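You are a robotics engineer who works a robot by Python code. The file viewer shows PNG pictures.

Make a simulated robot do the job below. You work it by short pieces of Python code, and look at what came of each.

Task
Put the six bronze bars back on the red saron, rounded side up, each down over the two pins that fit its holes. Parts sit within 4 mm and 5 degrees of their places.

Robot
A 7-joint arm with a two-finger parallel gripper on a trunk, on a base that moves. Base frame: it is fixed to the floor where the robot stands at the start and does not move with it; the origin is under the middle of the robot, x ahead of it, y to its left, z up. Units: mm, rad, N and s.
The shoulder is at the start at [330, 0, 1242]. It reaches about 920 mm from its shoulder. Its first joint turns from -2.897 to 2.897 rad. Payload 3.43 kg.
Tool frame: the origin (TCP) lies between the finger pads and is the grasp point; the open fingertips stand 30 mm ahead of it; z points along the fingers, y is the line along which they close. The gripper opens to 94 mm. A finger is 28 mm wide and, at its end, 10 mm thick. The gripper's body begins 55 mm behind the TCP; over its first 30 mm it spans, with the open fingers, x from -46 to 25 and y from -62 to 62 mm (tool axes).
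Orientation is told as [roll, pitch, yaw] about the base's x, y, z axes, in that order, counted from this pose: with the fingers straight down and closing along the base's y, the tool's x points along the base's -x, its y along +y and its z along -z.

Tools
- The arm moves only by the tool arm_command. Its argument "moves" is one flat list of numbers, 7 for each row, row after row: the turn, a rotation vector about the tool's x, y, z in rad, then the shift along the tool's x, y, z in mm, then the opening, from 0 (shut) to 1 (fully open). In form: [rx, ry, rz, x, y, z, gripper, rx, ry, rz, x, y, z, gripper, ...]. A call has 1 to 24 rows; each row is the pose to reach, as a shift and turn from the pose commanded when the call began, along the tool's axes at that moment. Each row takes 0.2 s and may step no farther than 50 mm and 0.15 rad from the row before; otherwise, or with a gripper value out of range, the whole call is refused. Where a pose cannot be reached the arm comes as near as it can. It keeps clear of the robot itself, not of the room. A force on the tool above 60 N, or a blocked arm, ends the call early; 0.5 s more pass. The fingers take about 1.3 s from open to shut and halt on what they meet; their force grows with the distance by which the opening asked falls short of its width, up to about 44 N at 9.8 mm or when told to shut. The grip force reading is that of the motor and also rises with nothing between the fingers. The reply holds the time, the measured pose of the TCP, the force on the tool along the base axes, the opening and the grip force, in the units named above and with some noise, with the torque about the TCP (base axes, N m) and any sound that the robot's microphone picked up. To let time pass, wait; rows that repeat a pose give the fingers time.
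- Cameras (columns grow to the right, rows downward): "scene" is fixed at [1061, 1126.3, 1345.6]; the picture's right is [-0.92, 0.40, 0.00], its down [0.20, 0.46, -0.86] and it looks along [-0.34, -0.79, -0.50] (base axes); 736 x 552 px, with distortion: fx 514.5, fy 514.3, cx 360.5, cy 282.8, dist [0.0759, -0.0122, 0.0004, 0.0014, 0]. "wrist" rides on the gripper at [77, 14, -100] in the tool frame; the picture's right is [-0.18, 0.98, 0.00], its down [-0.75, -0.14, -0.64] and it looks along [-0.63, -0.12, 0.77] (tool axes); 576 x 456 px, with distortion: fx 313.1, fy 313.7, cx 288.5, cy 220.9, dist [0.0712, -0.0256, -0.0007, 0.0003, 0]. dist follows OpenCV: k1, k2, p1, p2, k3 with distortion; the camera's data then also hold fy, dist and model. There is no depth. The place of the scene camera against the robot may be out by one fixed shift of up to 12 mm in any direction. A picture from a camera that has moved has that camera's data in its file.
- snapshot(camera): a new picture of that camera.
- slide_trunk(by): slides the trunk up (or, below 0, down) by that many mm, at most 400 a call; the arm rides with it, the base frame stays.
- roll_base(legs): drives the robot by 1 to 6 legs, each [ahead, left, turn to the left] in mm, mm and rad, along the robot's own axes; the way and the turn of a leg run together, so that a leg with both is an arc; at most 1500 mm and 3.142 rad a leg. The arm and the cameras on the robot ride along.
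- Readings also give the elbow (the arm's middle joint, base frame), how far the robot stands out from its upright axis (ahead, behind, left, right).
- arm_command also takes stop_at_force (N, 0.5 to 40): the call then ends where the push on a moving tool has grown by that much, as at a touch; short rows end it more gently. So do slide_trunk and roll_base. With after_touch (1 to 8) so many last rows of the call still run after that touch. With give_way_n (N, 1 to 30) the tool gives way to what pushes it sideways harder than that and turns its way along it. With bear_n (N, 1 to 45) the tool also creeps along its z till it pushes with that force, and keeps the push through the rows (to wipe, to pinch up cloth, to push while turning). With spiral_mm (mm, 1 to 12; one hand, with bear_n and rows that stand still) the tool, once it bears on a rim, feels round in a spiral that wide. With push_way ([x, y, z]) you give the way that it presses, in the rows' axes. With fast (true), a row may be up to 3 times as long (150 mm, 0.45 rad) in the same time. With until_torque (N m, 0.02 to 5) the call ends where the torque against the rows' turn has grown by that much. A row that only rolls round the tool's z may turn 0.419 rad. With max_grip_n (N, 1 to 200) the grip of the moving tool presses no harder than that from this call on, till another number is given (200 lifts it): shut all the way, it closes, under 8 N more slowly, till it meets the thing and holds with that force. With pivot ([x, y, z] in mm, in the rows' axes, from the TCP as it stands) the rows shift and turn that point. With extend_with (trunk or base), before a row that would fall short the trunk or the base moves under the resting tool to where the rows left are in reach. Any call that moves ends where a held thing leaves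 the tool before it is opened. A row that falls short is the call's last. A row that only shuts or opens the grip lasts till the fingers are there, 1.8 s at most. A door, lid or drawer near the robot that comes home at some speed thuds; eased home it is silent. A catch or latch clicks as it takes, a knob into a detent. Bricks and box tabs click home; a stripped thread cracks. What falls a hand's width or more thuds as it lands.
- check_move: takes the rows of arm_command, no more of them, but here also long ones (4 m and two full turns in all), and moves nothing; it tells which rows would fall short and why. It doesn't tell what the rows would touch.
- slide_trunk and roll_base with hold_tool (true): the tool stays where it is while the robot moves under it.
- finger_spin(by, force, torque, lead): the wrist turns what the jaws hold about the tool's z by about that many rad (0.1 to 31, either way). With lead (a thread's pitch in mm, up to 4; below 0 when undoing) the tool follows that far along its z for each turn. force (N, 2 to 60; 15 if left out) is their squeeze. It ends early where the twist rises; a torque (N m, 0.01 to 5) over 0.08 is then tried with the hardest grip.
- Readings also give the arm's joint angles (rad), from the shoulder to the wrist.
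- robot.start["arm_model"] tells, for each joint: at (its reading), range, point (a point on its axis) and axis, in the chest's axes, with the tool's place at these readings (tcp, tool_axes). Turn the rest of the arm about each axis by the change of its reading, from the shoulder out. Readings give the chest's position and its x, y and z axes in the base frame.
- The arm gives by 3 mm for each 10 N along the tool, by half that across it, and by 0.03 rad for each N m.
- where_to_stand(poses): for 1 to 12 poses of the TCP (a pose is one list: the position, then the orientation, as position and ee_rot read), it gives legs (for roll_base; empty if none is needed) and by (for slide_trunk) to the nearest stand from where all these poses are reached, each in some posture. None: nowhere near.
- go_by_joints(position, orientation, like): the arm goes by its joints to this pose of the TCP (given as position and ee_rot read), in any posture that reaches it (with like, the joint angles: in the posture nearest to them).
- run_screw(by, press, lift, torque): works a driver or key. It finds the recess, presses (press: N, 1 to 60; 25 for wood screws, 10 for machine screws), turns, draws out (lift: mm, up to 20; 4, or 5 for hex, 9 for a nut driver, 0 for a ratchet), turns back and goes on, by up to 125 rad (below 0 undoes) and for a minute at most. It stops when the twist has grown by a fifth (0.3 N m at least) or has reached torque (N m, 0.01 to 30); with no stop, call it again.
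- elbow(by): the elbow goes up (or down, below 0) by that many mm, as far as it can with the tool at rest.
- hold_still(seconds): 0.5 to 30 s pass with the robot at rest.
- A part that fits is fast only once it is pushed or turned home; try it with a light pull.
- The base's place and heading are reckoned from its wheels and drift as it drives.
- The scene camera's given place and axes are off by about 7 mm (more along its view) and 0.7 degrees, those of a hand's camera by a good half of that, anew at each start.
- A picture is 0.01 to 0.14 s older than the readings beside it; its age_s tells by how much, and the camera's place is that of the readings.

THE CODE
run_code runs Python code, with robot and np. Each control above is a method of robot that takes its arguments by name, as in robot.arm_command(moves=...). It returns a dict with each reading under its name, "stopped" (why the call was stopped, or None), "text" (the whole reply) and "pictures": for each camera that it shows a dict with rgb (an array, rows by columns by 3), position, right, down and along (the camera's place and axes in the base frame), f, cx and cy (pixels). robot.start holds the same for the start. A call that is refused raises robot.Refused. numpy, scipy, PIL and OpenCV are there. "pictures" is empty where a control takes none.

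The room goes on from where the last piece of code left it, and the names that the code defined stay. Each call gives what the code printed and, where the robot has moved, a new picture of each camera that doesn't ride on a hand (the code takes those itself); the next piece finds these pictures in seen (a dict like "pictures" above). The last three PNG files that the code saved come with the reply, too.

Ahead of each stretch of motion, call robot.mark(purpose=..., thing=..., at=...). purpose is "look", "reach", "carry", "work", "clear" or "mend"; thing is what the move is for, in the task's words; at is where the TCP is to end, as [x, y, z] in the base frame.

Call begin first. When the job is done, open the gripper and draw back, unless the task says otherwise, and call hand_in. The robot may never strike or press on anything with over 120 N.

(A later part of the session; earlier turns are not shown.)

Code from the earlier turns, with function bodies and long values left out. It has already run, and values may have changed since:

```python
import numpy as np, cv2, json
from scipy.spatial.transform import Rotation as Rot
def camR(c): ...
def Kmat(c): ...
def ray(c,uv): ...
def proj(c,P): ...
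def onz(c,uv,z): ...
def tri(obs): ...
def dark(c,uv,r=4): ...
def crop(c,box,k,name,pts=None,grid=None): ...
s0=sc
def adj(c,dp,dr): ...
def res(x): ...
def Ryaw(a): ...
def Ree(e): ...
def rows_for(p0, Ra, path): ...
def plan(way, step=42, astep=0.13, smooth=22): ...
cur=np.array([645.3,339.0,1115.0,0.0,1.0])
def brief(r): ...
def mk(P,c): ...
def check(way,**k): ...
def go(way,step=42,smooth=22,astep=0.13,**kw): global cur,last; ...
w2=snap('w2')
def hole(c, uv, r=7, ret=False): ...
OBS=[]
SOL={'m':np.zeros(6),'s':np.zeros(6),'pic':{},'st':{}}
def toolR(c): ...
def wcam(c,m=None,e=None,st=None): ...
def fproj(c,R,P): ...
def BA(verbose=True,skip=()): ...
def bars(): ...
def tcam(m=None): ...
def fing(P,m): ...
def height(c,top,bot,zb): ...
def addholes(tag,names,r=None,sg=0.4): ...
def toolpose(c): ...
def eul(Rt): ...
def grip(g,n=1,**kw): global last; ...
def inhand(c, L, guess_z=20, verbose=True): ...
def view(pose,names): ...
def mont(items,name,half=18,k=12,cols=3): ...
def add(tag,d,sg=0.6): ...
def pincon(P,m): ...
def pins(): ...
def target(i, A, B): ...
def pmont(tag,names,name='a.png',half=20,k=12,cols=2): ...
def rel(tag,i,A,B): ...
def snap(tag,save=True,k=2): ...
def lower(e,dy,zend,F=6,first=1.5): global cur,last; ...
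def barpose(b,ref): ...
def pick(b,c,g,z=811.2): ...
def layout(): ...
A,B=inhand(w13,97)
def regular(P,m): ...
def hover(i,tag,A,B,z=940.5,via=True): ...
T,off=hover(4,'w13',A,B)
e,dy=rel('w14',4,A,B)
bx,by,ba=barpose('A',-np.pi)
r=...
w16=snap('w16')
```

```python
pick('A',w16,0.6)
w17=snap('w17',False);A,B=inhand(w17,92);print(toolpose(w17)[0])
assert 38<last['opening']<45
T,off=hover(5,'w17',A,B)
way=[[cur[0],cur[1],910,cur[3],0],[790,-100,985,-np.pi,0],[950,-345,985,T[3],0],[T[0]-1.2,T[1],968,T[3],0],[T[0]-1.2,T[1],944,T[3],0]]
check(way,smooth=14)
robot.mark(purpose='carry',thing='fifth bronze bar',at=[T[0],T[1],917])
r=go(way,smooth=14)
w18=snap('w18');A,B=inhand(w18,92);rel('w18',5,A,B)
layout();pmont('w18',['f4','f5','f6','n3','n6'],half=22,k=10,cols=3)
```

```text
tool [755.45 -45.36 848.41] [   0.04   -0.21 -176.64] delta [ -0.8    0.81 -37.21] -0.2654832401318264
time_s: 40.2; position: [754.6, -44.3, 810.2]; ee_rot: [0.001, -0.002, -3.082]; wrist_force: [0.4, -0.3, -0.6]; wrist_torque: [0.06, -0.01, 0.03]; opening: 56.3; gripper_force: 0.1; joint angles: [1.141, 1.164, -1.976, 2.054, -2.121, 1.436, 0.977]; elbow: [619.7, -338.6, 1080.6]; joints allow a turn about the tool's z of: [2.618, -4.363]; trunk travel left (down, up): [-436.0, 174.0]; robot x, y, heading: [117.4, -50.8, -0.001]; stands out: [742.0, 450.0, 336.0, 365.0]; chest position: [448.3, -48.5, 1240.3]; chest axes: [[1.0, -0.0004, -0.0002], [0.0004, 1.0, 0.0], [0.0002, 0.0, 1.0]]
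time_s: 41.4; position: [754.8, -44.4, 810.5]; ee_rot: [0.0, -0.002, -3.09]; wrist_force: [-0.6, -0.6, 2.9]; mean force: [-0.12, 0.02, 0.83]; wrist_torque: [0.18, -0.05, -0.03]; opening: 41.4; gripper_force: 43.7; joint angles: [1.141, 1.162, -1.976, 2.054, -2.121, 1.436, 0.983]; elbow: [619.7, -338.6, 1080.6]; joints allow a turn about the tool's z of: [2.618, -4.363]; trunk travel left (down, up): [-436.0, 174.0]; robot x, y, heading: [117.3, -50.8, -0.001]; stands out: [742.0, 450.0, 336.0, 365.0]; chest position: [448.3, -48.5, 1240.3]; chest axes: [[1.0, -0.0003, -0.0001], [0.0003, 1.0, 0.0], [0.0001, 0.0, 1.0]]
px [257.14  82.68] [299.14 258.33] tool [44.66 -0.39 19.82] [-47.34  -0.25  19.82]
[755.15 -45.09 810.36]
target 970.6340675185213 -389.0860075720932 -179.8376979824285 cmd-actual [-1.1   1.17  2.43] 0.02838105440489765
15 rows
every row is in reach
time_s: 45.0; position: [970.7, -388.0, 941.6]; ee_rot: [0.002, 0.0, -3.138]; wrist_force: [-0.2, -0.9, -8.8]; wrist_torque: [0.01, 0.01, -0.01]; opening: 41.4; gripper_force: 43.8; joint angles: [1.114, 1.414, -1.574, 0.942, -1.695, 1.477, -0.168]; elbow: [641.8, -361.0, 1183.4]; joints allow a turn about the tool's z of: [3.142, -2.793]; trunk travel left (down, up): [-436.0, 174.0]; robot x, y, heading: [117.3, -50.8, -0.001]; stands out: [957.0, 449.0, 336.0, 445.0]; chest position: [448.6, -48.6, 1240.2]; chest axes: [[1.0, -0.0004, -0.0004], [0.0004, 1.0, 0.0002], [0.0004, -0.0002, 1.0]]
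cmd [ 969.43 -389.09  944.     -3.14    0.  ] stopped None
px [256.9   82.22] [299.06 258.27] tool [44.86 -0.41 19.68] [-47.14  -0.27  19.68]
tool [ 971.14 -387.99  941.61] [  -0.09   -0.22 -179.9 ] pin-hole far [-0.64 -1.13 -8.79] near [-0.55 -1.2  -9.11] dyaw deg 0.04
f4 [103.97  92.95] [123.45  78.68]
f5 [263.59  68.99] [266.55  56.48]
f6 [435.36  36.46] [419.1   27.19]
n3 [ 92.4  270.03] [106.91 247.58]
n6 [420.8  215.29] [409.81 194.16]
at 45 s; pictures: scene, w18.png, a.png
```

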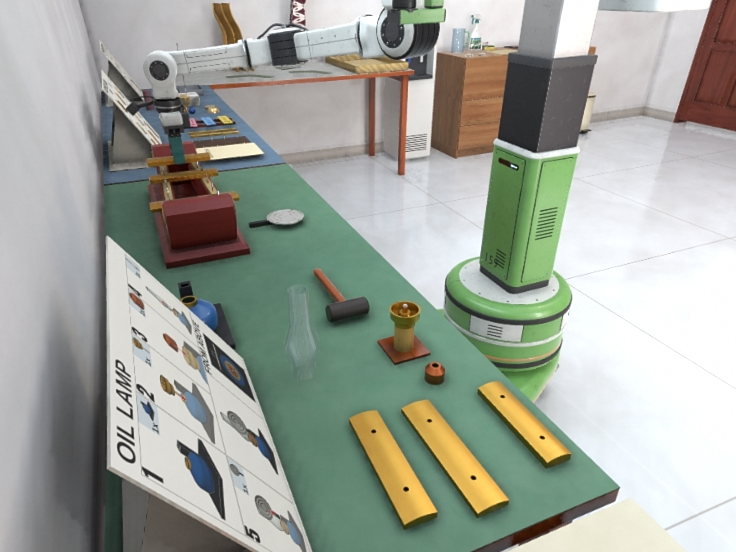

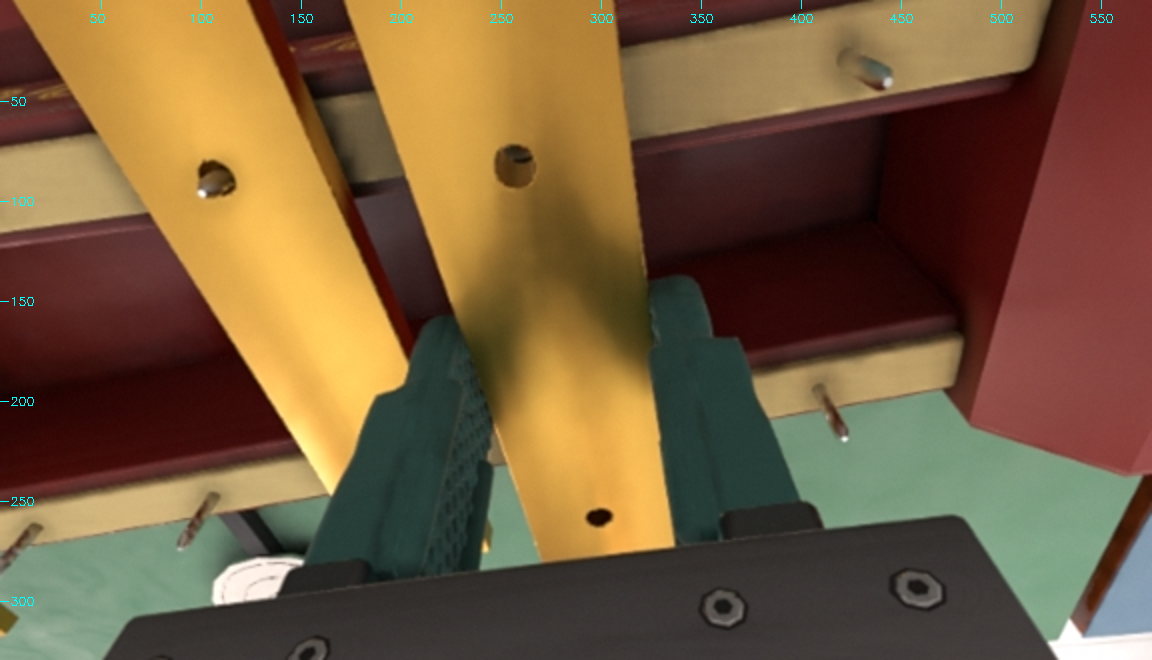

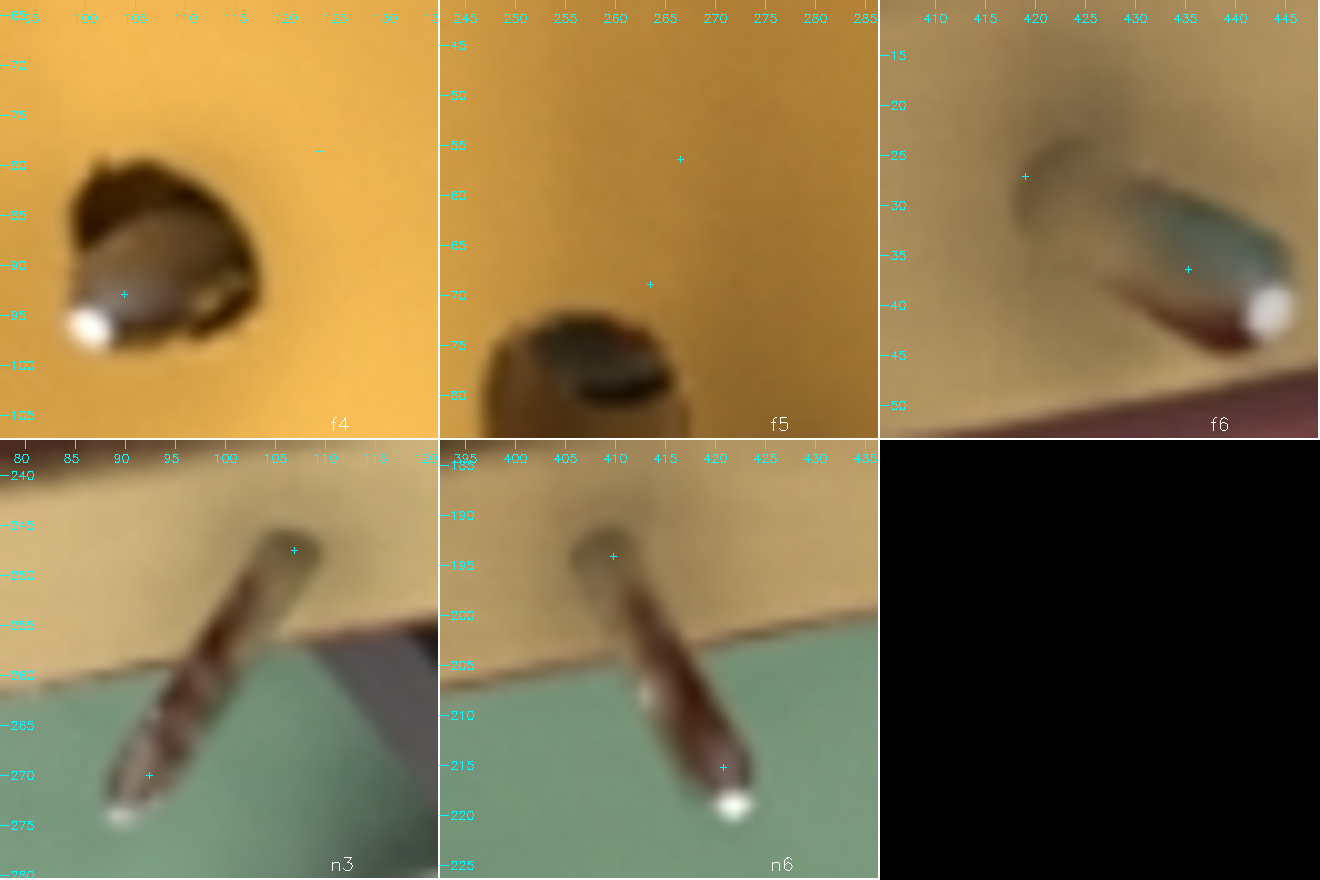

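```python
add('w18',{'f4':(103.8,93),'f6':(439.3,38),'f6b':(423.8,29.7),'n3':(91.3,271.5),'n3b':(106.2,247.8),'n6':(420.3,216.3),'n6b':(409,194.2)})
BA(False);pins();e,dy=rel('w18',5,A,B)
if np.abs(e[:2]).max()<1.8:
    r=lower(e*[1,0.8,0],dy*0.6,913)
    w19=snap('w19')
```

```text
cost 57.9 mount [-1.04  2.76  0.23] [-0.03  0.42  0.02] sd [0.41 0.3  0.56] [0.07 0.09 0.07] scene [ 0.9  -7.98 -7.35] [-0.13 -0.36  0.14] st {0: array([-0.23,  0.62, -0.04])}
1 [ 968.37 -116.87  902.93] 112.0 0.03
2 [ 968.61 -184.63  902.82] 107.2 0.34
3 [ 968.84 -252.75  903.05] 101.9 0.17
4 [ 969.06 -320.74  902.87] 96.9 0.12
5 [ 969.3  -388.66  902.95] 91.8 0.22
6 [ 969.53 -456.64  903.04] 86.6 0.24
tool [ 971.23 -388.15  941.32] [  -0.08   -0.2  -179.89] pin-hole far [-0.79 -0.89 -8.54] near [-0.6  -0.89 -8.83] dyaw deg -0.0
time_s: 47.8; position: [968.7, -391.5, 917.4]; ee_rot: [0.002, -0.002, -3.138]; wrist_force: [-0.4, -0.4, -7.4]; wrist_torque: [-0.02, 0.02, -0.03]; opening: 41.4; gripper_force: 43.4; joint angles: [1.107, 1.381, -1.592, 0.911, -1.71, 1.44, -0.187]; elbow: [643.1, -357.3, 1170.6]; joints allow a turn about the tool's z of: [3.142, -2.793]; trunk travel left (down, up): [-436.0, 174.0]; robot x, y, heading: [117.4, -50.8, -0.001]; stands out: [956.0, 450.0, 336.0, 448.0]; chest position: [448.6, -48.6, 1240.1]; chest axes: [[1.0, -0.0003, -0.0004], [0.0003, 1.0, 0.0002], [0.0004, -0.0002, 1.0]]; stopped in row 11: the force on the tool changed by as much as was asked; the commanded pose now lies on the row's line, as far along as the tool got
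at 48 s; pictures: scene, w19.png
```

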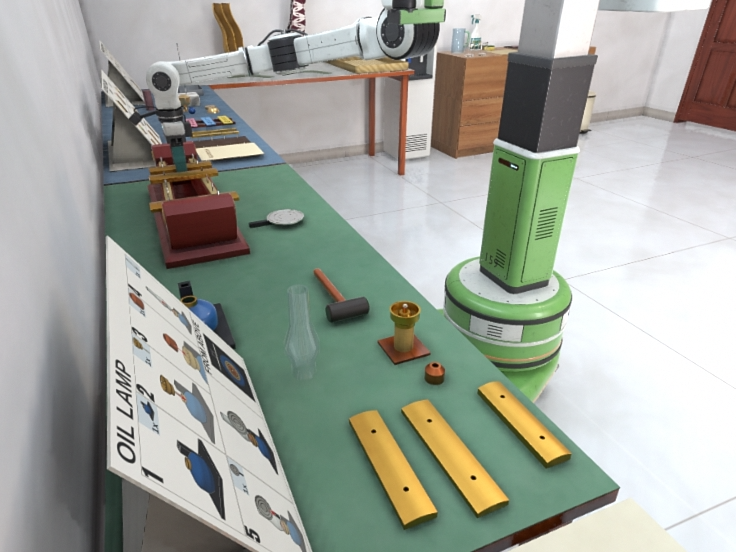

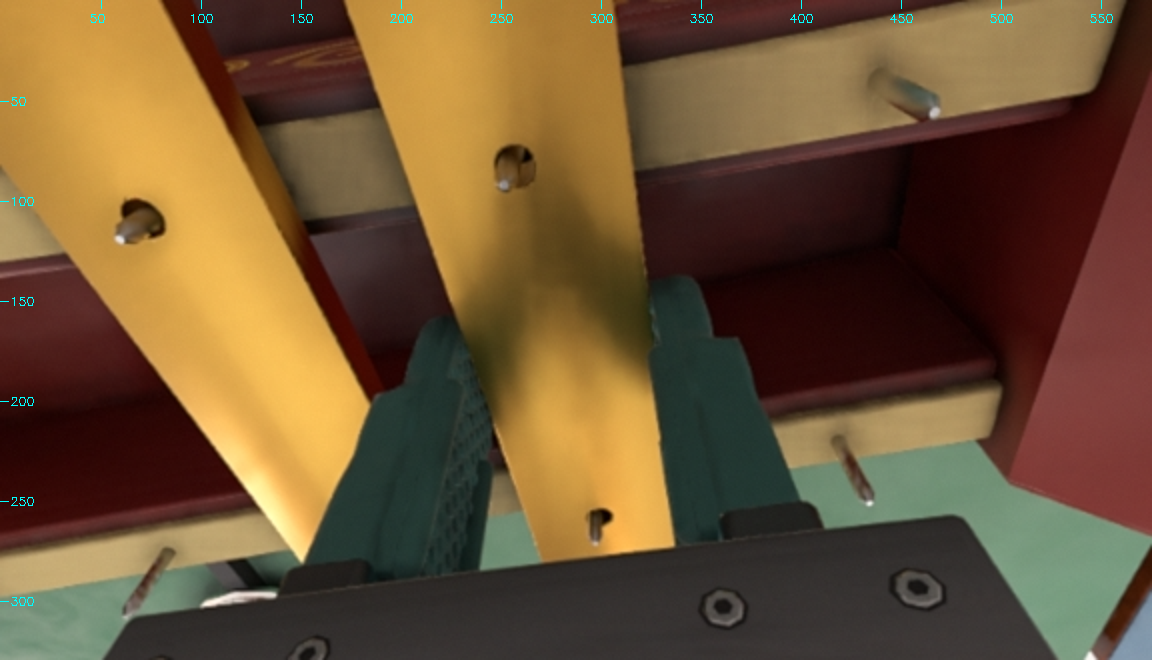

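```python
robot.mark(purpose='clear',thing='fifth bronze bar',at=[float(cur[0]),float(cur[1]),985])
r=grip(50/94);cur[2]=r['position'][2]+1
w20=snap('w20')
print(robot.where_to_stand(poses=[[842,690,811,0,0,-1.58],[757,705,811,0,0,-1.55],[634,697,811,0,0,-1.56],[969,-185,915,0,0,3.14],[969,-253,915,0,0,3.14],[969.5,-457,915,0,0,3.14]])['text'])
print(robot.where_to_stand(poses=[[842,690,811,0,0,-1.58],[757,705,811,0,0,-1.55],[634,697,811,0,0,-1.56],[969,-185,915,0,0,3.14],[969,-253,915,0,0,3.14]])['text'])
c=wcam(w2)
for z in (100,200,300): print(z,'wheel',onz(c,(170,85),z),'platform',onz(c,(195,160),z))
for z in (350,400,450): print(z,'body',onz(c,(150,205),z),onz(c,(105,270),z),'column',onz(c,(70,275),z))
cs=adj(s0,SOL['s'][:3],SOL['s'][3:])
print('glass',onz(cs,(304,374),780),height(cs,(297,289),(304,374),780),'burner',height(cs,(405,305),(404,349),780),'sign top',[onz(cs,(106,236),z) for z in (1000,1050)])
```

```text
time_s: 48.6; position: [968.7, -391.2, 917.5]; ee_rot: [0.002, -0.002, -3.138]; wrist_force: [-0.1, 0.5, -0.1]; mean force: [-0.01, 0.15, -2.37]; wrist_torque: [0.0, -0.03, -0.01]; opening: 50.4; gripper_force: 0.1; joint angles: [1.107, 1.381, -1.592, 0.911, -1.709, 1.44, -0.187]; elbow: [645.7, -358.2, 1173.0]; joints allow a turn about the tool's z of: [3.142, -2.793]; trunk travel left (down, up): [-436.0, 174.0]; robot x, y, heading: [117.4, -50.8, -0.001]; stands out: [956.0, 450.0, 336.0, 448.0]; chest position: [448.4, -48.5, 1240.3]; chest axes: [[1.0, -0.0003, -0.0002], [0.0003, 1.0, 0.0001], [0.0002, -0.0001, 1.0]]
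legs: [[375.0, 225.0, 0.0]]
by: -100.0
legs: [[150.0, 225.0, 0.0]]
by: -100.0
100 wheel [318.43 152.05 100.  ] platform [313.74 -70.7  100.  ]
200 wheel [357.96 177.15 200.  ] platform [353.8  -20.52 200.  ]
300 wheel [397.49 202.26 300.  ] platform [393.85  29.65 300.  ]
350 body [263.12 -55.27 350.  ] [  37.44 -271.3   350.  ] column [ -73.93 -279.46  350.  ]
400 body [294.95 -21.57 400.  ] [  86.95 -220.68  400.  ] column [ -15.7 -228.2  400. ]
450 body [326.79  12.14 450.  ] [ 136.46 -170.06  450.  ] column [  42.53 -176.94  450.  ]
glass [890.91 471.54 780.  ] 163.70886487797566 burner 91.94640922759334 sign top [array([1136.2,  292.7, 1000. ]), array([1125.21,  414.74, 1050.  ])]
at 49 s; pictures: scene, w20.png
```

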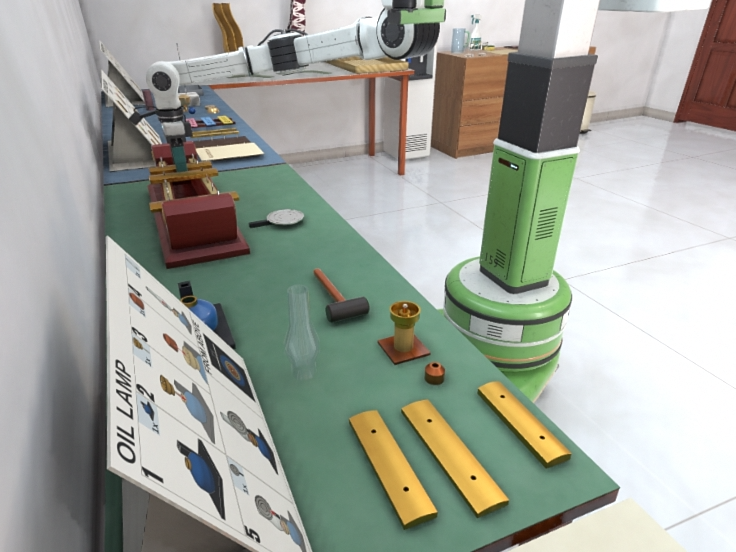

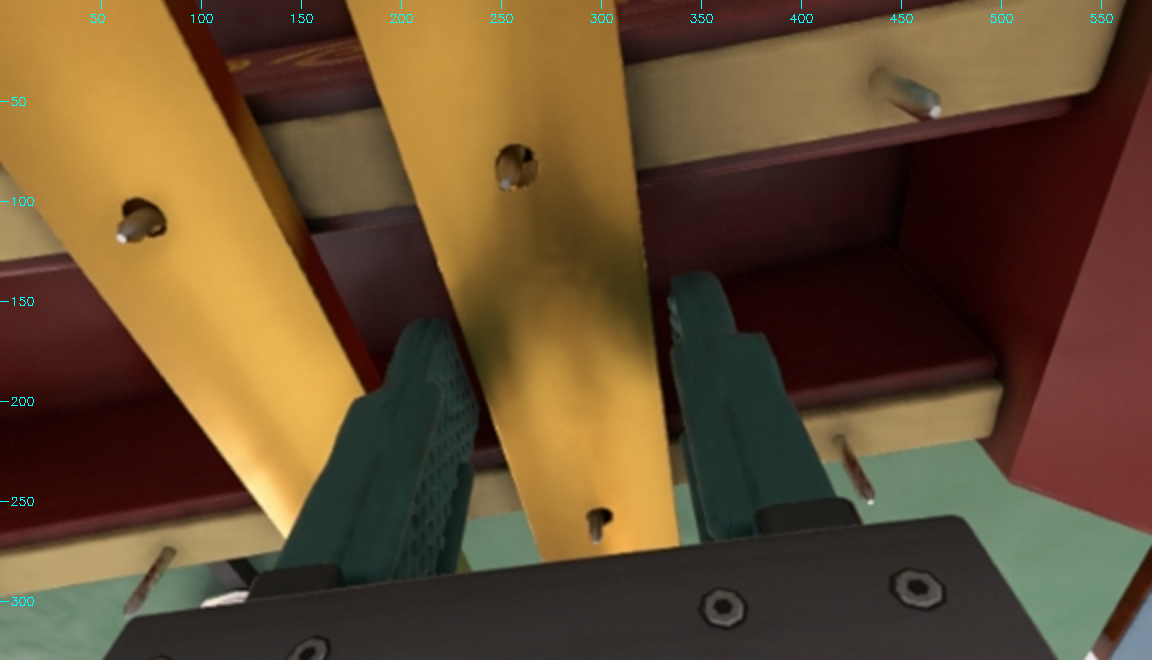

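```python
bx,by,ba=barpose('E',-np.pi/2)
way=[[cur[0],cur[1],1000,cur[3],cur[4]],[930,-50,1020,-2.7,0.65],[790,280,1020,-2.1,0.68],[bx-200,by-150,1010,ba,0.68]]
check(way,step=49.5,astep=0.145,smooth=18)
P=plan([cur]+way,step=49.5,astep=0.145,smooth=18);print(P)
```

```text
25 rows
every row is in reach
[[ 968.74 -389.8   938.     -3.14    0.53]
 [ 968.63 -388.85  976.98   -3.14    0.53]
 [ 964.63 -353.74 1001.97   -3.09    0.54]
 [ 959.12 -305.38 1004.97   -3.03    0.56]
 [ 953.6  -257.02 1007.81   -2.97    0.58]
 [ 948.09 -208.66 1010.66   -2.9     0.59]
 [ 942.58 -160.3  1013.51   -2.84    0.61]
 [ 937.06 -111.93 1016.35   -2.78    0.63]
 [ 930.89  -63.65 1019.07   -2.72    0.64]
 [ 916.09  -17.33 1019.99   -2.64    0.65]
 [ 897.09   27.58 1020.     -2.56    0.66]
 [ 878.04   72.47 1020.     -2.48    0.66]
 [ 859.    117.35 1020.     -2.4     0.67]
 [ 839.96  162.24 1020.     -2.31    0.67]
 [ 820.92  207.13 1020.     -2.23    0.67]
 [ 801.78  251.97 1019.99   -2.15    0.68]
 [ 777.52  294.09 1019.44   -2.07    0.68]
 [ 746.32  331.54 1018.12   -2.      0.68]
 [ 714.81  368.72 1016.77   -1.92    0.68]
 [ 683.3   405.91 1015.42   -1.85    0.68]
 [ 651.78  443.09 1014.06   -1.77    0.68]
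 [ 620.27  480.27 1012.71   -1.7     0.68]
 [ 588.76  517.46 1011.35   -1.62    0.68]
 [ 567.75  542.24 1010.45   -1.58    0.68]
 [ 557.25  554.64 1010.     -1.55    0.68]]
at 49 s; pictures: scene
```

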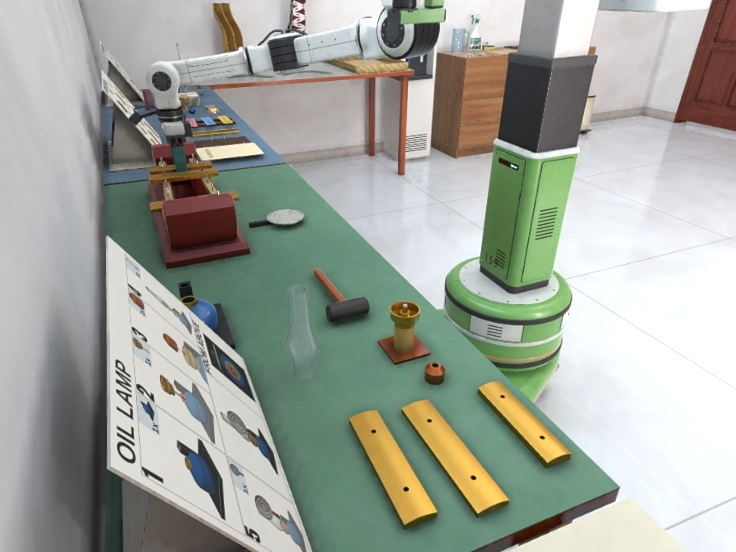

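```python
way=[[cur[0],cur[1],990,cur[3],cur[4]],[880,-40,1015,-2.7,0.65],[740,270,1020,-2.1,0.68],[bx-195,by-170,1015,ba,0.68]]
check(way,step=49.5,astep=0.145,smooth=18)
robot.mark(purpose='reach',thing='second bronze bar',at=[bx,by,811])
r=go(way,step=49.5,astep=0.145,smooth=18)
assert r['stopped'] is None
b0=np.array(r['robot x, y, heading'])
w21=snap('w21',False)
r=last=robot.roll_base(legs=[[200,150,0]]);print(r['text'].replace('\n','; '))
b1=np.array(r['robot x, y, heading']);stand=2
cur[:2]+=b1[:2]-b0[:2];cur[3]+=b1[2]-b0[2];print(cur)
w22=snap('w22')
```

```text
24 rows
every row is in reach
time_s: 53.8; position: [562.2, 534.5, 1014.0]; ee_rot: [-0.001, -0.004, -1.553]; wrist_force: [-0.3, -0.1, -0.8]; wrist_torque: [0.0, 0.02, 0.05]; opening: 64.3; gripper_force: 0.1; joint angles: [-0.756, 1.471, -1.473, 1.138, -1.7, 1.621, 0.298]; elbow: [691.3, 232.6, 1210.2]; joints allow a turn about the tool's z of: [2.618, 0.0]; trunk travel left (down, up): [-436.0, 174.0]; robot x, y, heading: [117.3, -50.8, -0.001]; stands out: [645.0, 450.0, 689.0, 328.0]; chest position: [448.4, -48.2, 1240.6]; chest axes: [[1.0, -0.0004, -0.0002], [0.0004, 1.0, -0.0002], [0.0002, 0.0002, 1.0]]
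cmd [ 562.25  534.64 1015.     -1.55    0.68] stopped None
time_s: 57.0; position: [761.6, 685.6, 1012.7]; ee_rot: [-0.001, -0.001, -1.554]; wrist_force: [-0.3, 0.2, 0.2]; wrist_torque: [0.01, -0.01, 0.01]; opening: 64.3; gripper_force: 0.0; joint angles: [-0.761, 1.412, -1.367, 1.147, -1.799, 1.689, 0.29]; elbow: [888.0, 384.6, 1189.9]; trunk travel left (down, up): [-436.0, 174.0]; robot x, y, heading: [315.0, 100.6, -0.0]; stands out: [647.0, 450.0, 688.0, 314.0]; chest position: [646.8, 101.6, 1240.4]; chest axes: [[1.0, 0.0006, -0.0001], [-0.0006, 1.0, -0.0001], [0.0001, 0.0001, 1.0]]
[ 759.95  686.04 1015.     -1.55    0.68]
at 57 s; pictures: scene, w22.png
```

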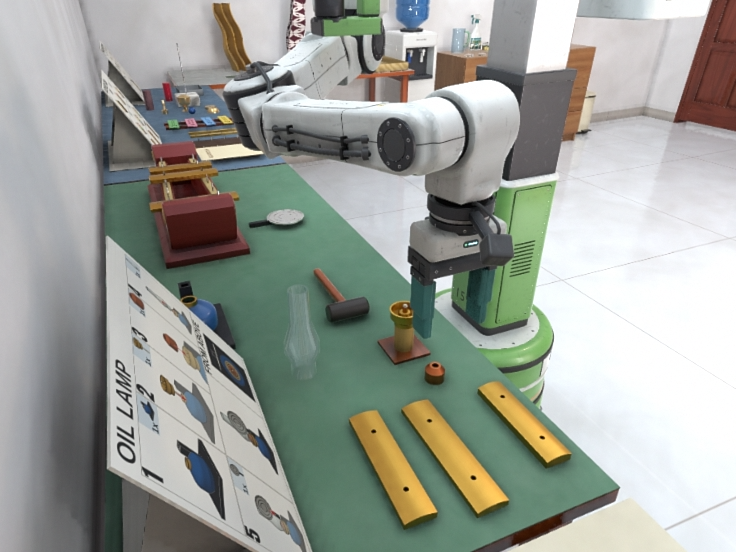

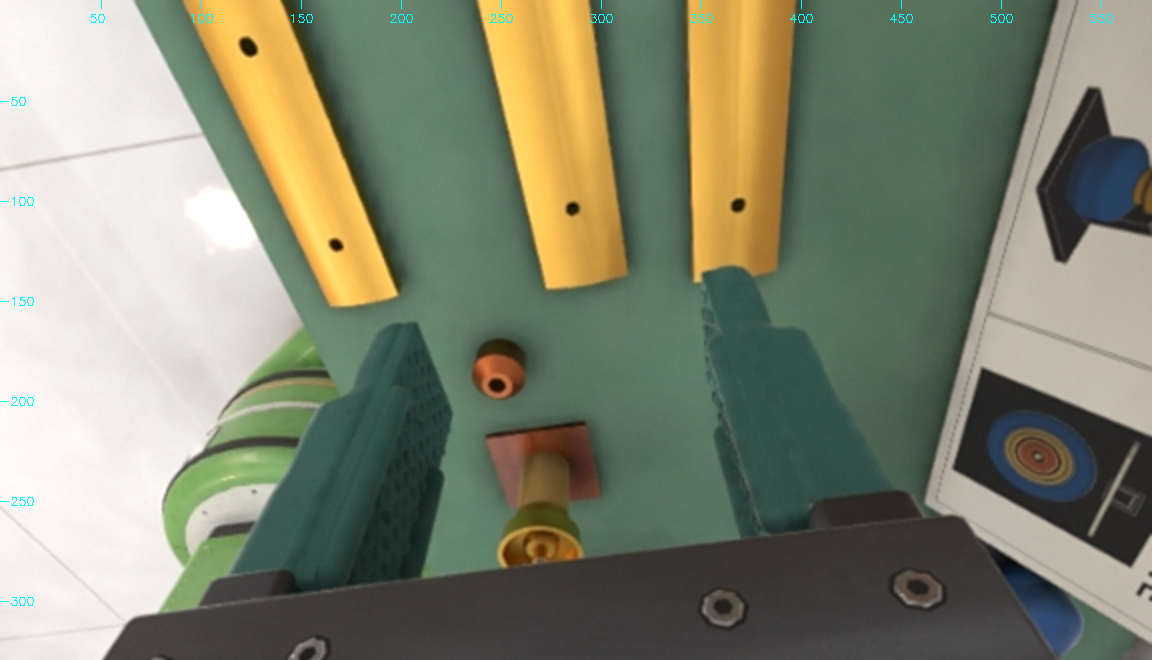

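```python
addholes('w22',['D1','E1','F1','F2'],r=9);BA(False);bars()
p,Rt=toolpose(w22);print(p,eul(Rt)*57.3,cur)
st=SOL['st'][2];print('stand offset',p-cur[:3])
cur[:2]=p[:2];cur[3]+=st[2]
bx,by,ba=barpose('E',-np.pi/2)
r=go([[bx,by,855,ba,0.68]])
w23=snap('w23');addholes('w23',['E1','E2','D1'],r=14);BA(False);bars()
```

```text
D1 pred [371.38 100.65] got [368.63 102.18] [6.27 7.69]
E1 pred [288.19 102.59] got [285.87 103.87] [6.53 6.89]
F1 pred [169.66 120.67] got [167.61 122.04] [5.63 7.35]
F2 pred [125.22  20.73] got [123.7   22.96] [ 7.53 10.76]
cost 58.2 mount [-1.05  2.77  0.22] [-0.03  0.42  0.01] sd [0.41 0.29 0.56] [0.06 0.08 0.07] scene [ 0.36 -8.24 -8.35] [-0.16 -0.35  0.16] st {0: array([-0.23,  0.62, -0.04]), 2: array([ 2.19,  1.06, -0.03])}
A [754.63 -44.6  791.62] 91.7 3.13
B [736.91 100.52 791.11] 96.2 -2.72
C [653.55 299.52 789.45] 111.2 93.39
D [841.84 689.46 788.91] 101.7 88.94
E [757.21 704.6  788.27] 106.9 91.19
F [633.73 697.06 791.42] 86.7 90.23
[ 764.36  686.23 1012.71] [  0.01  -0.24 -89.08] [ 759.95  686.04 1015.     -1.55    0.68]
stand offset [ 4.41  0.2  -2.29]
time_s: 58.7; position: [754.2, 702.6, 854.2]; ee_rot: [0.0, -0.001, -1.554]; wrist_force: [-0.1, -0.5, -0.4]; wrist_torque: [0.0, 0.01, 0.0]; opening: 64.3; gripper_force: 0.0; joint angles: [-0.86, 1.222, -1.471, 0.902, -1.906, 1.433, 0.182]; elbow: [846.0, 391.7, 1120.0]; joints allow a turn about the tool's z of: [2.793, -3.142]; trunk travel left (down, up): [-436.0, 174.0]; robot x, y, heading: [314.6, 100.3, -0.0]; stands out: [606.0, 450.0, 706.0, 314.0]; chest position: [646.4, 101.3, 1240.4]; chest axes: [[1.0, 0.0006, -0.0002], [-0.0006, 1.0, -0.0002], [0.0002, 0.0002, 1.0]]
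cmd [757.21 704.6  855.    -1.55   0.68] stopped None
E1 pred [300.17 212.84] got [300.76 214.67] [ 8.05 10.57]
E2 pred [261.11  26.07] got [262.04  29.1 ] [15.77 19.32]
D1 pred [427.99 211.97] got [423.91 215.51] [17.59 29.88]
cost 71.6 mount [-0.94  2.74  0.23] [-0.04  0.39  0.01] sd [0.4  0.29 0.55] [0.06 0.08 0.07] scene [ 1.02 -7.58 -8.66] [-0.18 -0.32  0.14] st {0: array([-0.48,  0.51, -0.04]), 2: array([3.09, 2.14, 0.02])}
A [754.64 -44.58 791.68] 91.7 3.12
B [736.92 100.53 791.14] 96.2 -2.71
C [653.56 299.5  789.43] 111.3 93.39
D [841.63 689.58 788.83] 102.5 88.33
E [757.85 705.27 787.93] 107.7 91.05
F [633.7  697.23 791.38] 86.7 90.26
at 59 s; pictures: scene, w23.png
```

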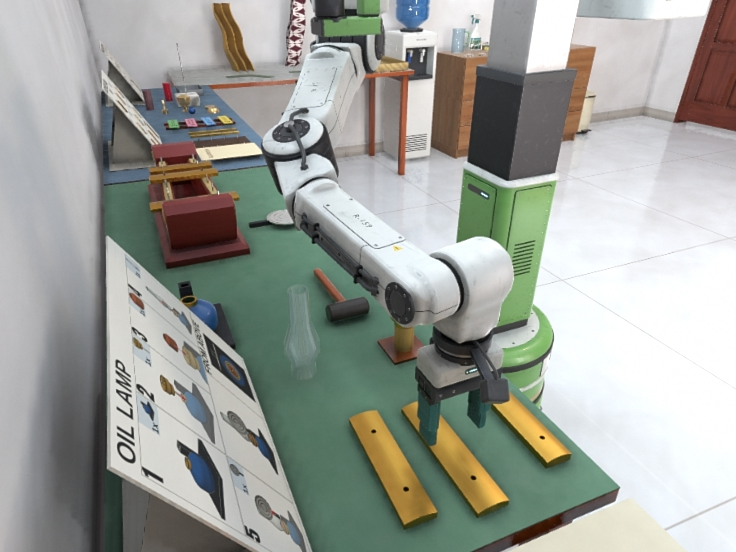

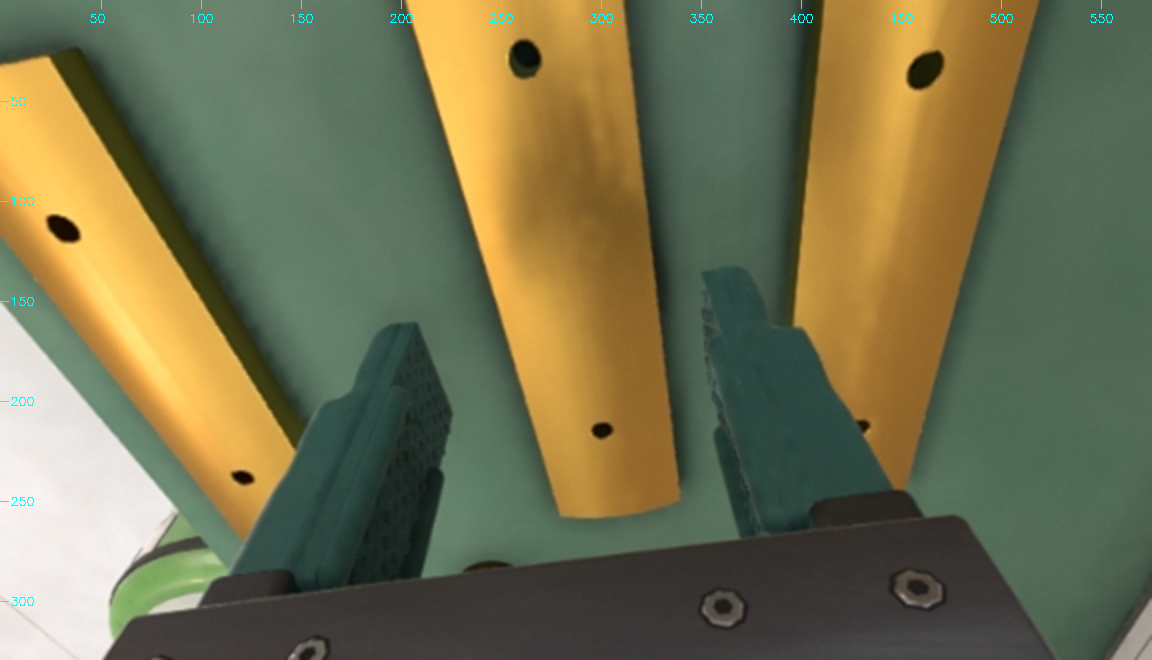

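```python
OBS[:]=[o for o in OBS if not(o[0]=='w23' and o[1]=='D1')]
addholes('w23',['D2','F2'],r=16);addholes('w23',['F1'],r=9);BA(False);bars()
pick('E',w23,0.64,z=811.0)
w24=snap('w24');A,B=inhand(w24,107);print(toolpose(w24)[0])
T,off=hover(2,'w24',A,B)
way=[[cur[0],cur[1]-3,900,cur[3],0],[805,550,1020,-1.75,0],[945,200,1020,-2.5,0],[T[0],T[1]+30,980,T[3],0],[T[0]-1,T[1],946,T[3],0]]
check(way,step=49.5,astep=0.145,smooth=16)
```

```text
D2 pred [458.73  37.52] got [462.37  34.55] [14.63 22.66]
F2 pred [ 32.7  114.73] got [ 31.15 113.93] [10.72 18.79]
F1 pred [121.07 237.86] got [121.03 238.34] [ 6.56 11.12]
cost 59.5 mount [-1.01  2.73  0.28] [-0.04  0.4   0.02] sd [0.4  0.29 0.55] [0.06 0.08 0.07] scene [ 0.54 -9.   -8.2 ] [-0.14 -0.31  0.16] st {0: array([-0.23,  0.61, -0.05]), 2: array([ 1.94,  1.3 , -0.03])}
A [754.65 -44.53 791.7 ] 91.7 3.12
B [736.92 100.59 791.27] 96.1 -2.73
C [653.58 299.59 789.76] 111.1 93.38
D [841.82 689.22 789.39] 101.8 88.78
E [757.2  704.28 788.74] 106.8 91.16
F [633.75 696.69 792.17] 86.7 90.26
tool [756.46 704.07 853.23] [ -0.17  -0.29 -89.  ] delta [  0.73   0.21 -42.23] 0.14835844962117564
time_s: 60.0; position: [755.3, 702.2, 811.0]; ee_rot: [0.0, -0.003, -1.554]; wrist_force: [0.1, -0.1, -0.3]; wrist_torque: [0.0, -0.01, 0.04]; opening: 61.3; gripper_force: 0.1; joint angles: [-0.895, 1.171, -1.484, 0.803, -1.92, 1.358, 0.131]; elbow: [830.6, 390.9, 1098.0]; joints allow a turn about the tool's z of: [2.967, -3.142]; trunk travel left (down, up): [-436.0, 174.0]; robot x, y, heading: [314.6, 100.3, -0.0]; stands out: [595.0, 450.0, 706.0, 314.0]; chest position: [646.4, 101.3, 1240.4]; chest axes: [[1.0, 0.0006, -0.0002], [-0.0006, 1.0, -0.0002], [0.0002, 0.0002, 1.0]]
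time_s: 62.1; position: [754.5, 704.0, 811.5]; ee_rot: [0.0, -0.003, -1.554]; wrist_force: [-0.6, -1.3, 0.1]; mean force: [0.02, -0.37, 0.01]; wrist_torque: [0.19, 0.12, 0.08]; opening: 45.8; gripper_force: 43.5; joint angles: [-0.899, 1.171, -1.484, 0.798, -1.92, 1.356, 0.129]; elbow: [829.6, 393.9, 1096.8]; joints allow a turn about the tool's z of: [2.967, -3.142]; trunk travel left (down, up): [-436.0, 174.0]; robot x, y, heading: [314.6, 100.3, -0.0]; stands out: [594.0, 450.0, 707.0, 314.0]; chest position: [646.4, 101.4, 1240.3]; chest axes: [[1.0, 0.0006, -0.0002], [-0.0006, 1.0, -0.0003], [0.0002, 0.0003, 1.0]]
px [250.93  53.96] [301.06 263.66] tool [53.41 -0.45 21.62] [-53.59  -0.15  21.62]
[757.56 705.4  810.65]
target 968.6827701037757 -184.92156505193586 -179.8236794040005 cmd-actual [ 0.39 -0.59  2.12] 0.4528719277950782
24 rows
every row is in reach
at 62 s; pictures: scene, w24.png
```

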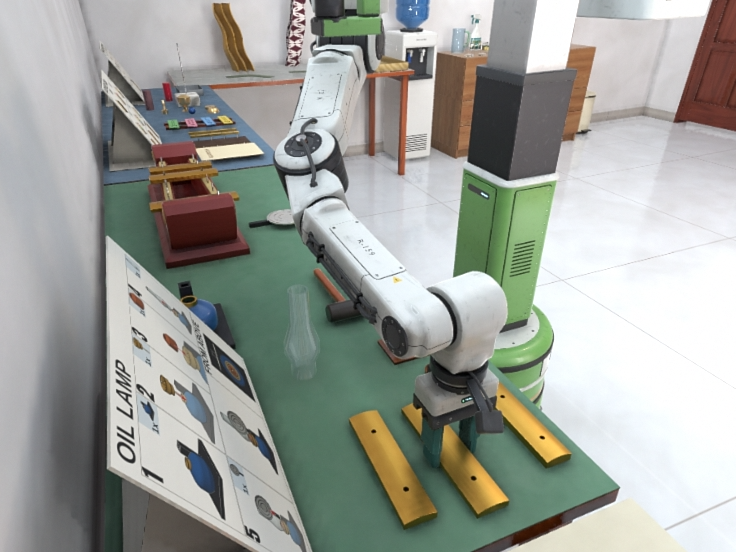

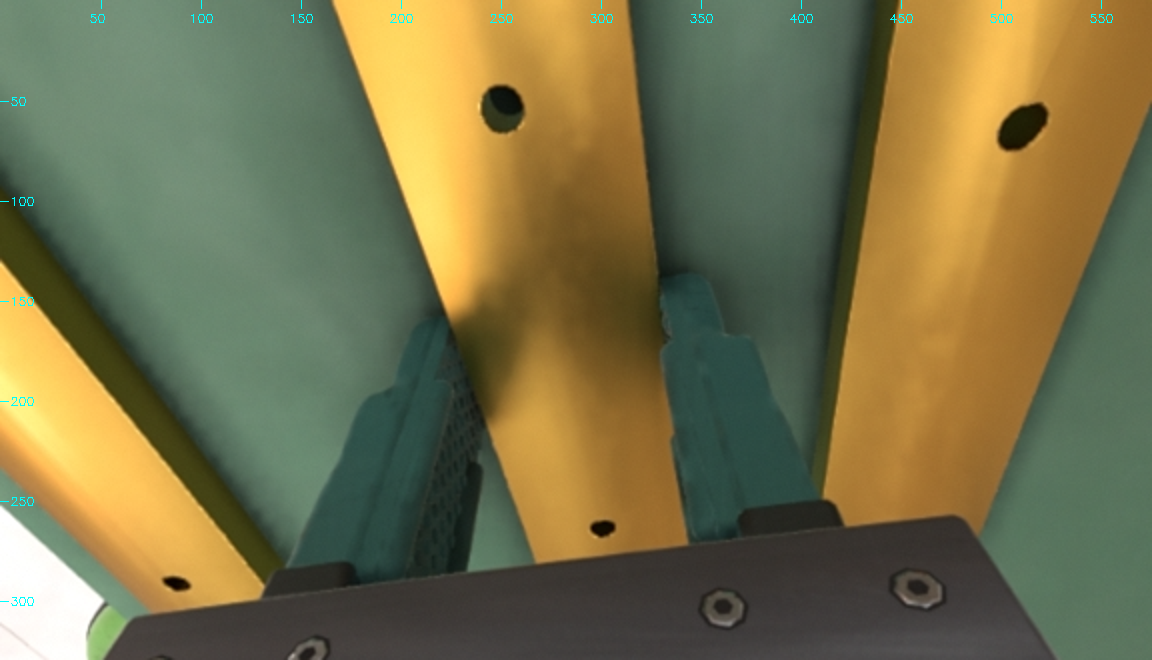

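```python
robot.mark(purpose='carry',thing='second bronze bar',at=[T[0],T[1],916])
r=go(way,step=49.5,astep=0.145,smooth=16)
w25=snap('w25');A2_,B2_=inhand(w25,107);rel('w25',2,A,B)
pmont('w25',['f1','f2','f3','n3','n4'],half=22,k=10,cols=3)
```

```text
time_s: 67.3; position: [958.8, -185.9, 948.8]; ee_rot: [0.001, 0.001, -3.14]; wrist_force: [-0.6, 0.0, -8.3]; wrist_torque: [0.0, 0.0, -0.01]; opening: 45.8; gripper_force: 43.9; joint angles: [1.691, 1.422, -1.682, 1.841, -1.745, 1.501, 0.161]; elbow: [643.5, -266.8, 1183.1]; joints allow a turn about the tool's z of: [2.967, -3.142]; trunk travel left (down, up): [-436.0, 174.0]; robot x, y, heading: [314.6, 100.3, -0.0]; stands out: [747.0, 450.0, 314.0, 442.0]; chest position: [646.1, 102.5, 1240.4]; chest axes: [[1.0, 0.0006, -0.0003], [-0.0006, 1.0, 0.0002], [0.0003, -0.0002, 1.0]]
cmd [ 967.68 -184.92  946.     -3.14    0.  ] stopped None
px [250.87  52.68] [300.83 263.72] tool [53.87 -0.31 21.16] [-53.13  -0.22  21.16]
tool [ 961.44 -185.    947.42] [  -0.02    0.13 -179.91] pin-hole far [  7.26   0.14 -13.12] near [  7.09   0.   -12.84] dyaw deg 0.08
f1 [85.1  45.98] [107.44  36.44]
f2 [251.07  18.31] [255.42  11.26]
f3 [437.67 -17.6 ] [419.81 -20.78]
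n3 [415.57 207.8 ] [405.19 187.9 ]
n4 [552.6  184.23] [529.66 165.09]
at 67 s; pictures: scene, w25.png, a.png
```

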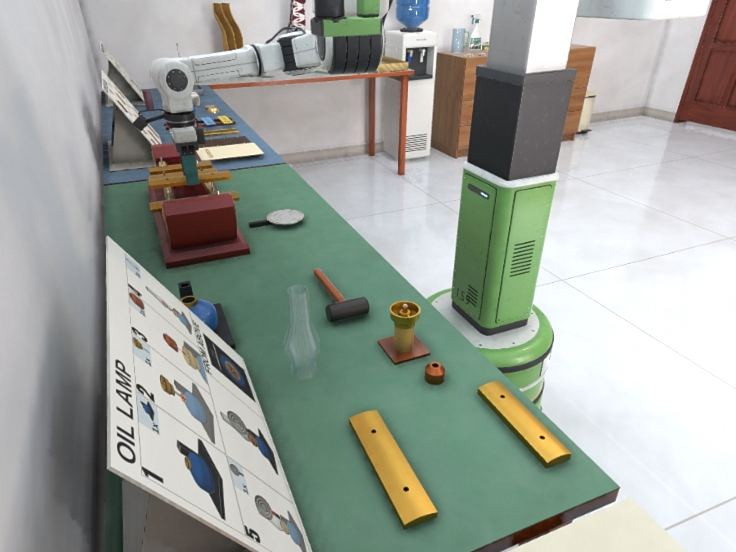

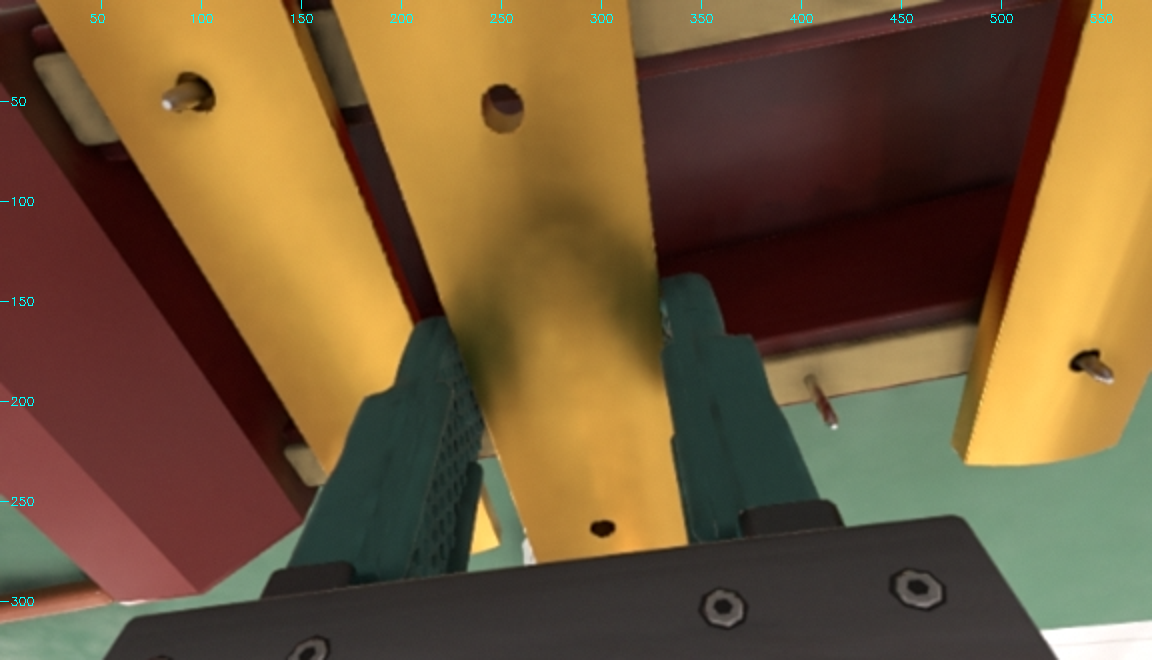

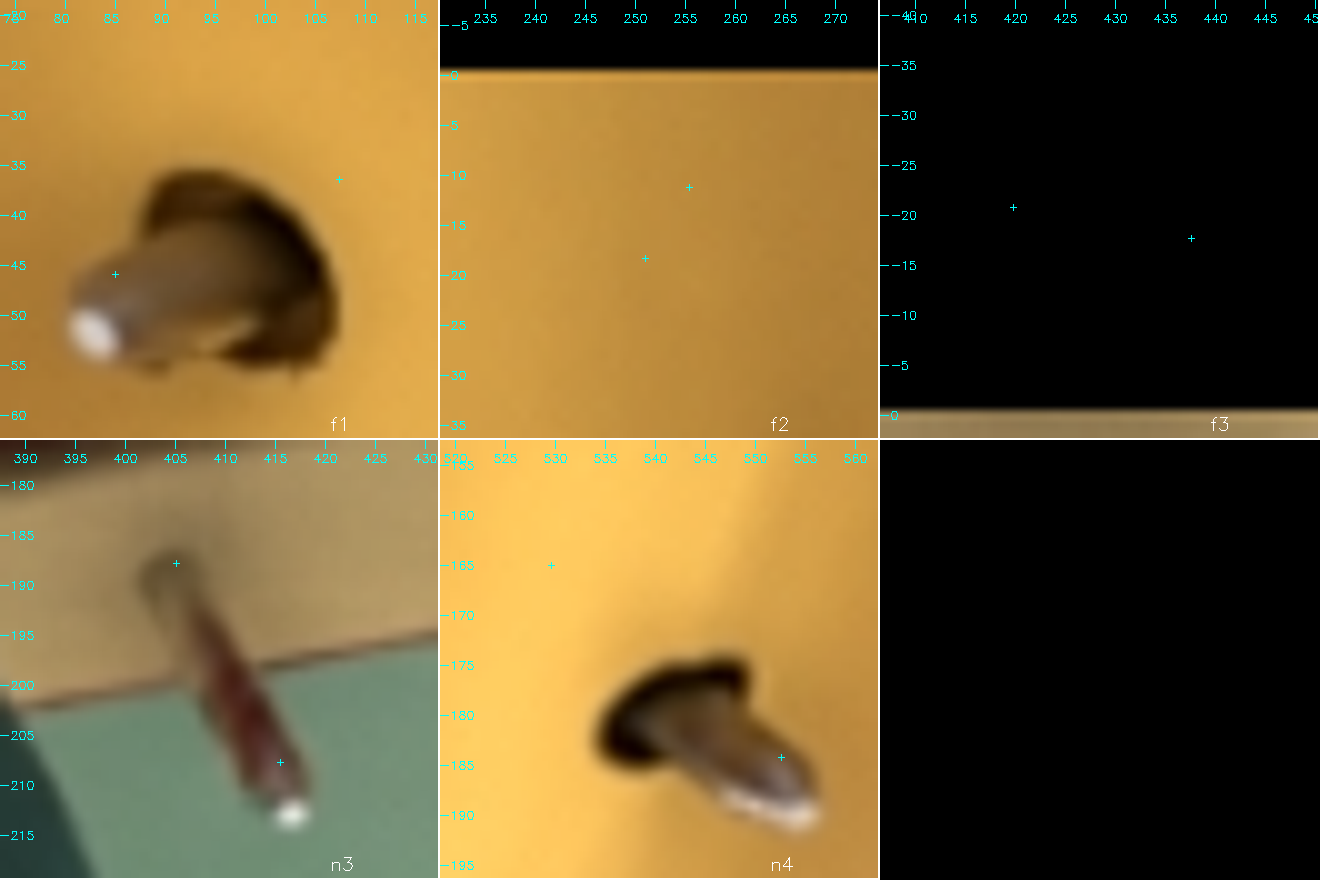

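```python
add('w25',{'f1':(86,49.5),'n3':(415,210.3),'n3b':(404.5,189.3),'n4':(552.2,187)})
BA(False);e,dy=rel('w25',2,A,B)
Ra=Ryaw(w24['cmd'][3]);E=Ra.T@Rot.from_rotvec(np.radians([-0.2,-0.2,-0.39])).as_matrix()@Ra
def mk(P,c): return rows_for(c[:3],Ryaw(c[3])@E,[(q[:3],Ryaw(q[3]),q[4]) for q in P])
p,Rt=toolpose(w25);cur[:3]=p+[-0.5,0,2.0]
r=go([[cur[0]+e[0],cur[1]+e[1],941.5,cur[3],0]],step=10);E=np.eye(3)
w26=snap('w26',False);rel('w26',2,A,B)
pmont('w26',['f1','f2','f3','n3','n4'],half=22,k=10,cols=3)
```

```text
cost 60.9 mount [-1.05  2.78  0.31] [-0.03  0.4   0.03] sd [0.39 0.28 0.55] [0.06 0.08 0.06] scene [ 0.59 -9.34 -8.58] [-0.14 -0.3   0.16] st {0: array([-0.05,  0.61, -0.05]), 2: array([2.74, 0.69, 0.02])}
tool [ 962.56 -185.2   947.1 ] [  -0.02    0.13 -179.86] pin-hole far [  6.08   0.3  -12.76] near [  5.93   0.29 -12.46] dyaw deg 0.01
time_s: 68.4; position: [967.6, -186.3, 939.6]; ee_rot: [0.001, 0.002, -3.136]; wrist_force: [0.5, -0.3, -8.3]; wrist_torque: [0.01, 0.03, -0.01]; opening: 45.8; gripper_force: 44.1; joint angles: [1.67, 1.412, -1.691, 1.813, -1.756, 1.492, 0.157]; elbow: [649.7, -266.9, 1180.0]; joints allow a turn about the tool's z of: [2.967, -3.142]; trunk travel left (down, up): [-436.0, 174.0]; robot x, y, heading: [314.6, 100.3, -0.0]; stands out: [755.0, 450.0, 314.0, 442.0]; chest position: [646.1, 102.5, 1240.4]; chest axes: [[1.0, 0.0006, -0.0003], [-0.0006, 1.0, 0.0002], [0.0003, -0.0002, 1.0]]
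cmd [ 968.07 -184.91  941.5    -3.14    0.  ] stopped None
tool [ 970.92 -186.13  939.67] [   0.03    0.04 -179.78] pin-hole far [-2.22  1.19 -5.24] near [-2.37  1.32 -5.13] dyaw deg -0.07
f1 [87.12 77.15] [109.25  64.21]
f2 [252.96  51.57] [257.04  40.8 ]
f3 [438.82  18.33] [420.8   10.84]
n3 [416.14 229.61] [405.62 207.84]
n4 [553.15 208.1 ] [530.01 186.82]
at 68 s; pictures: scene, a.png
```

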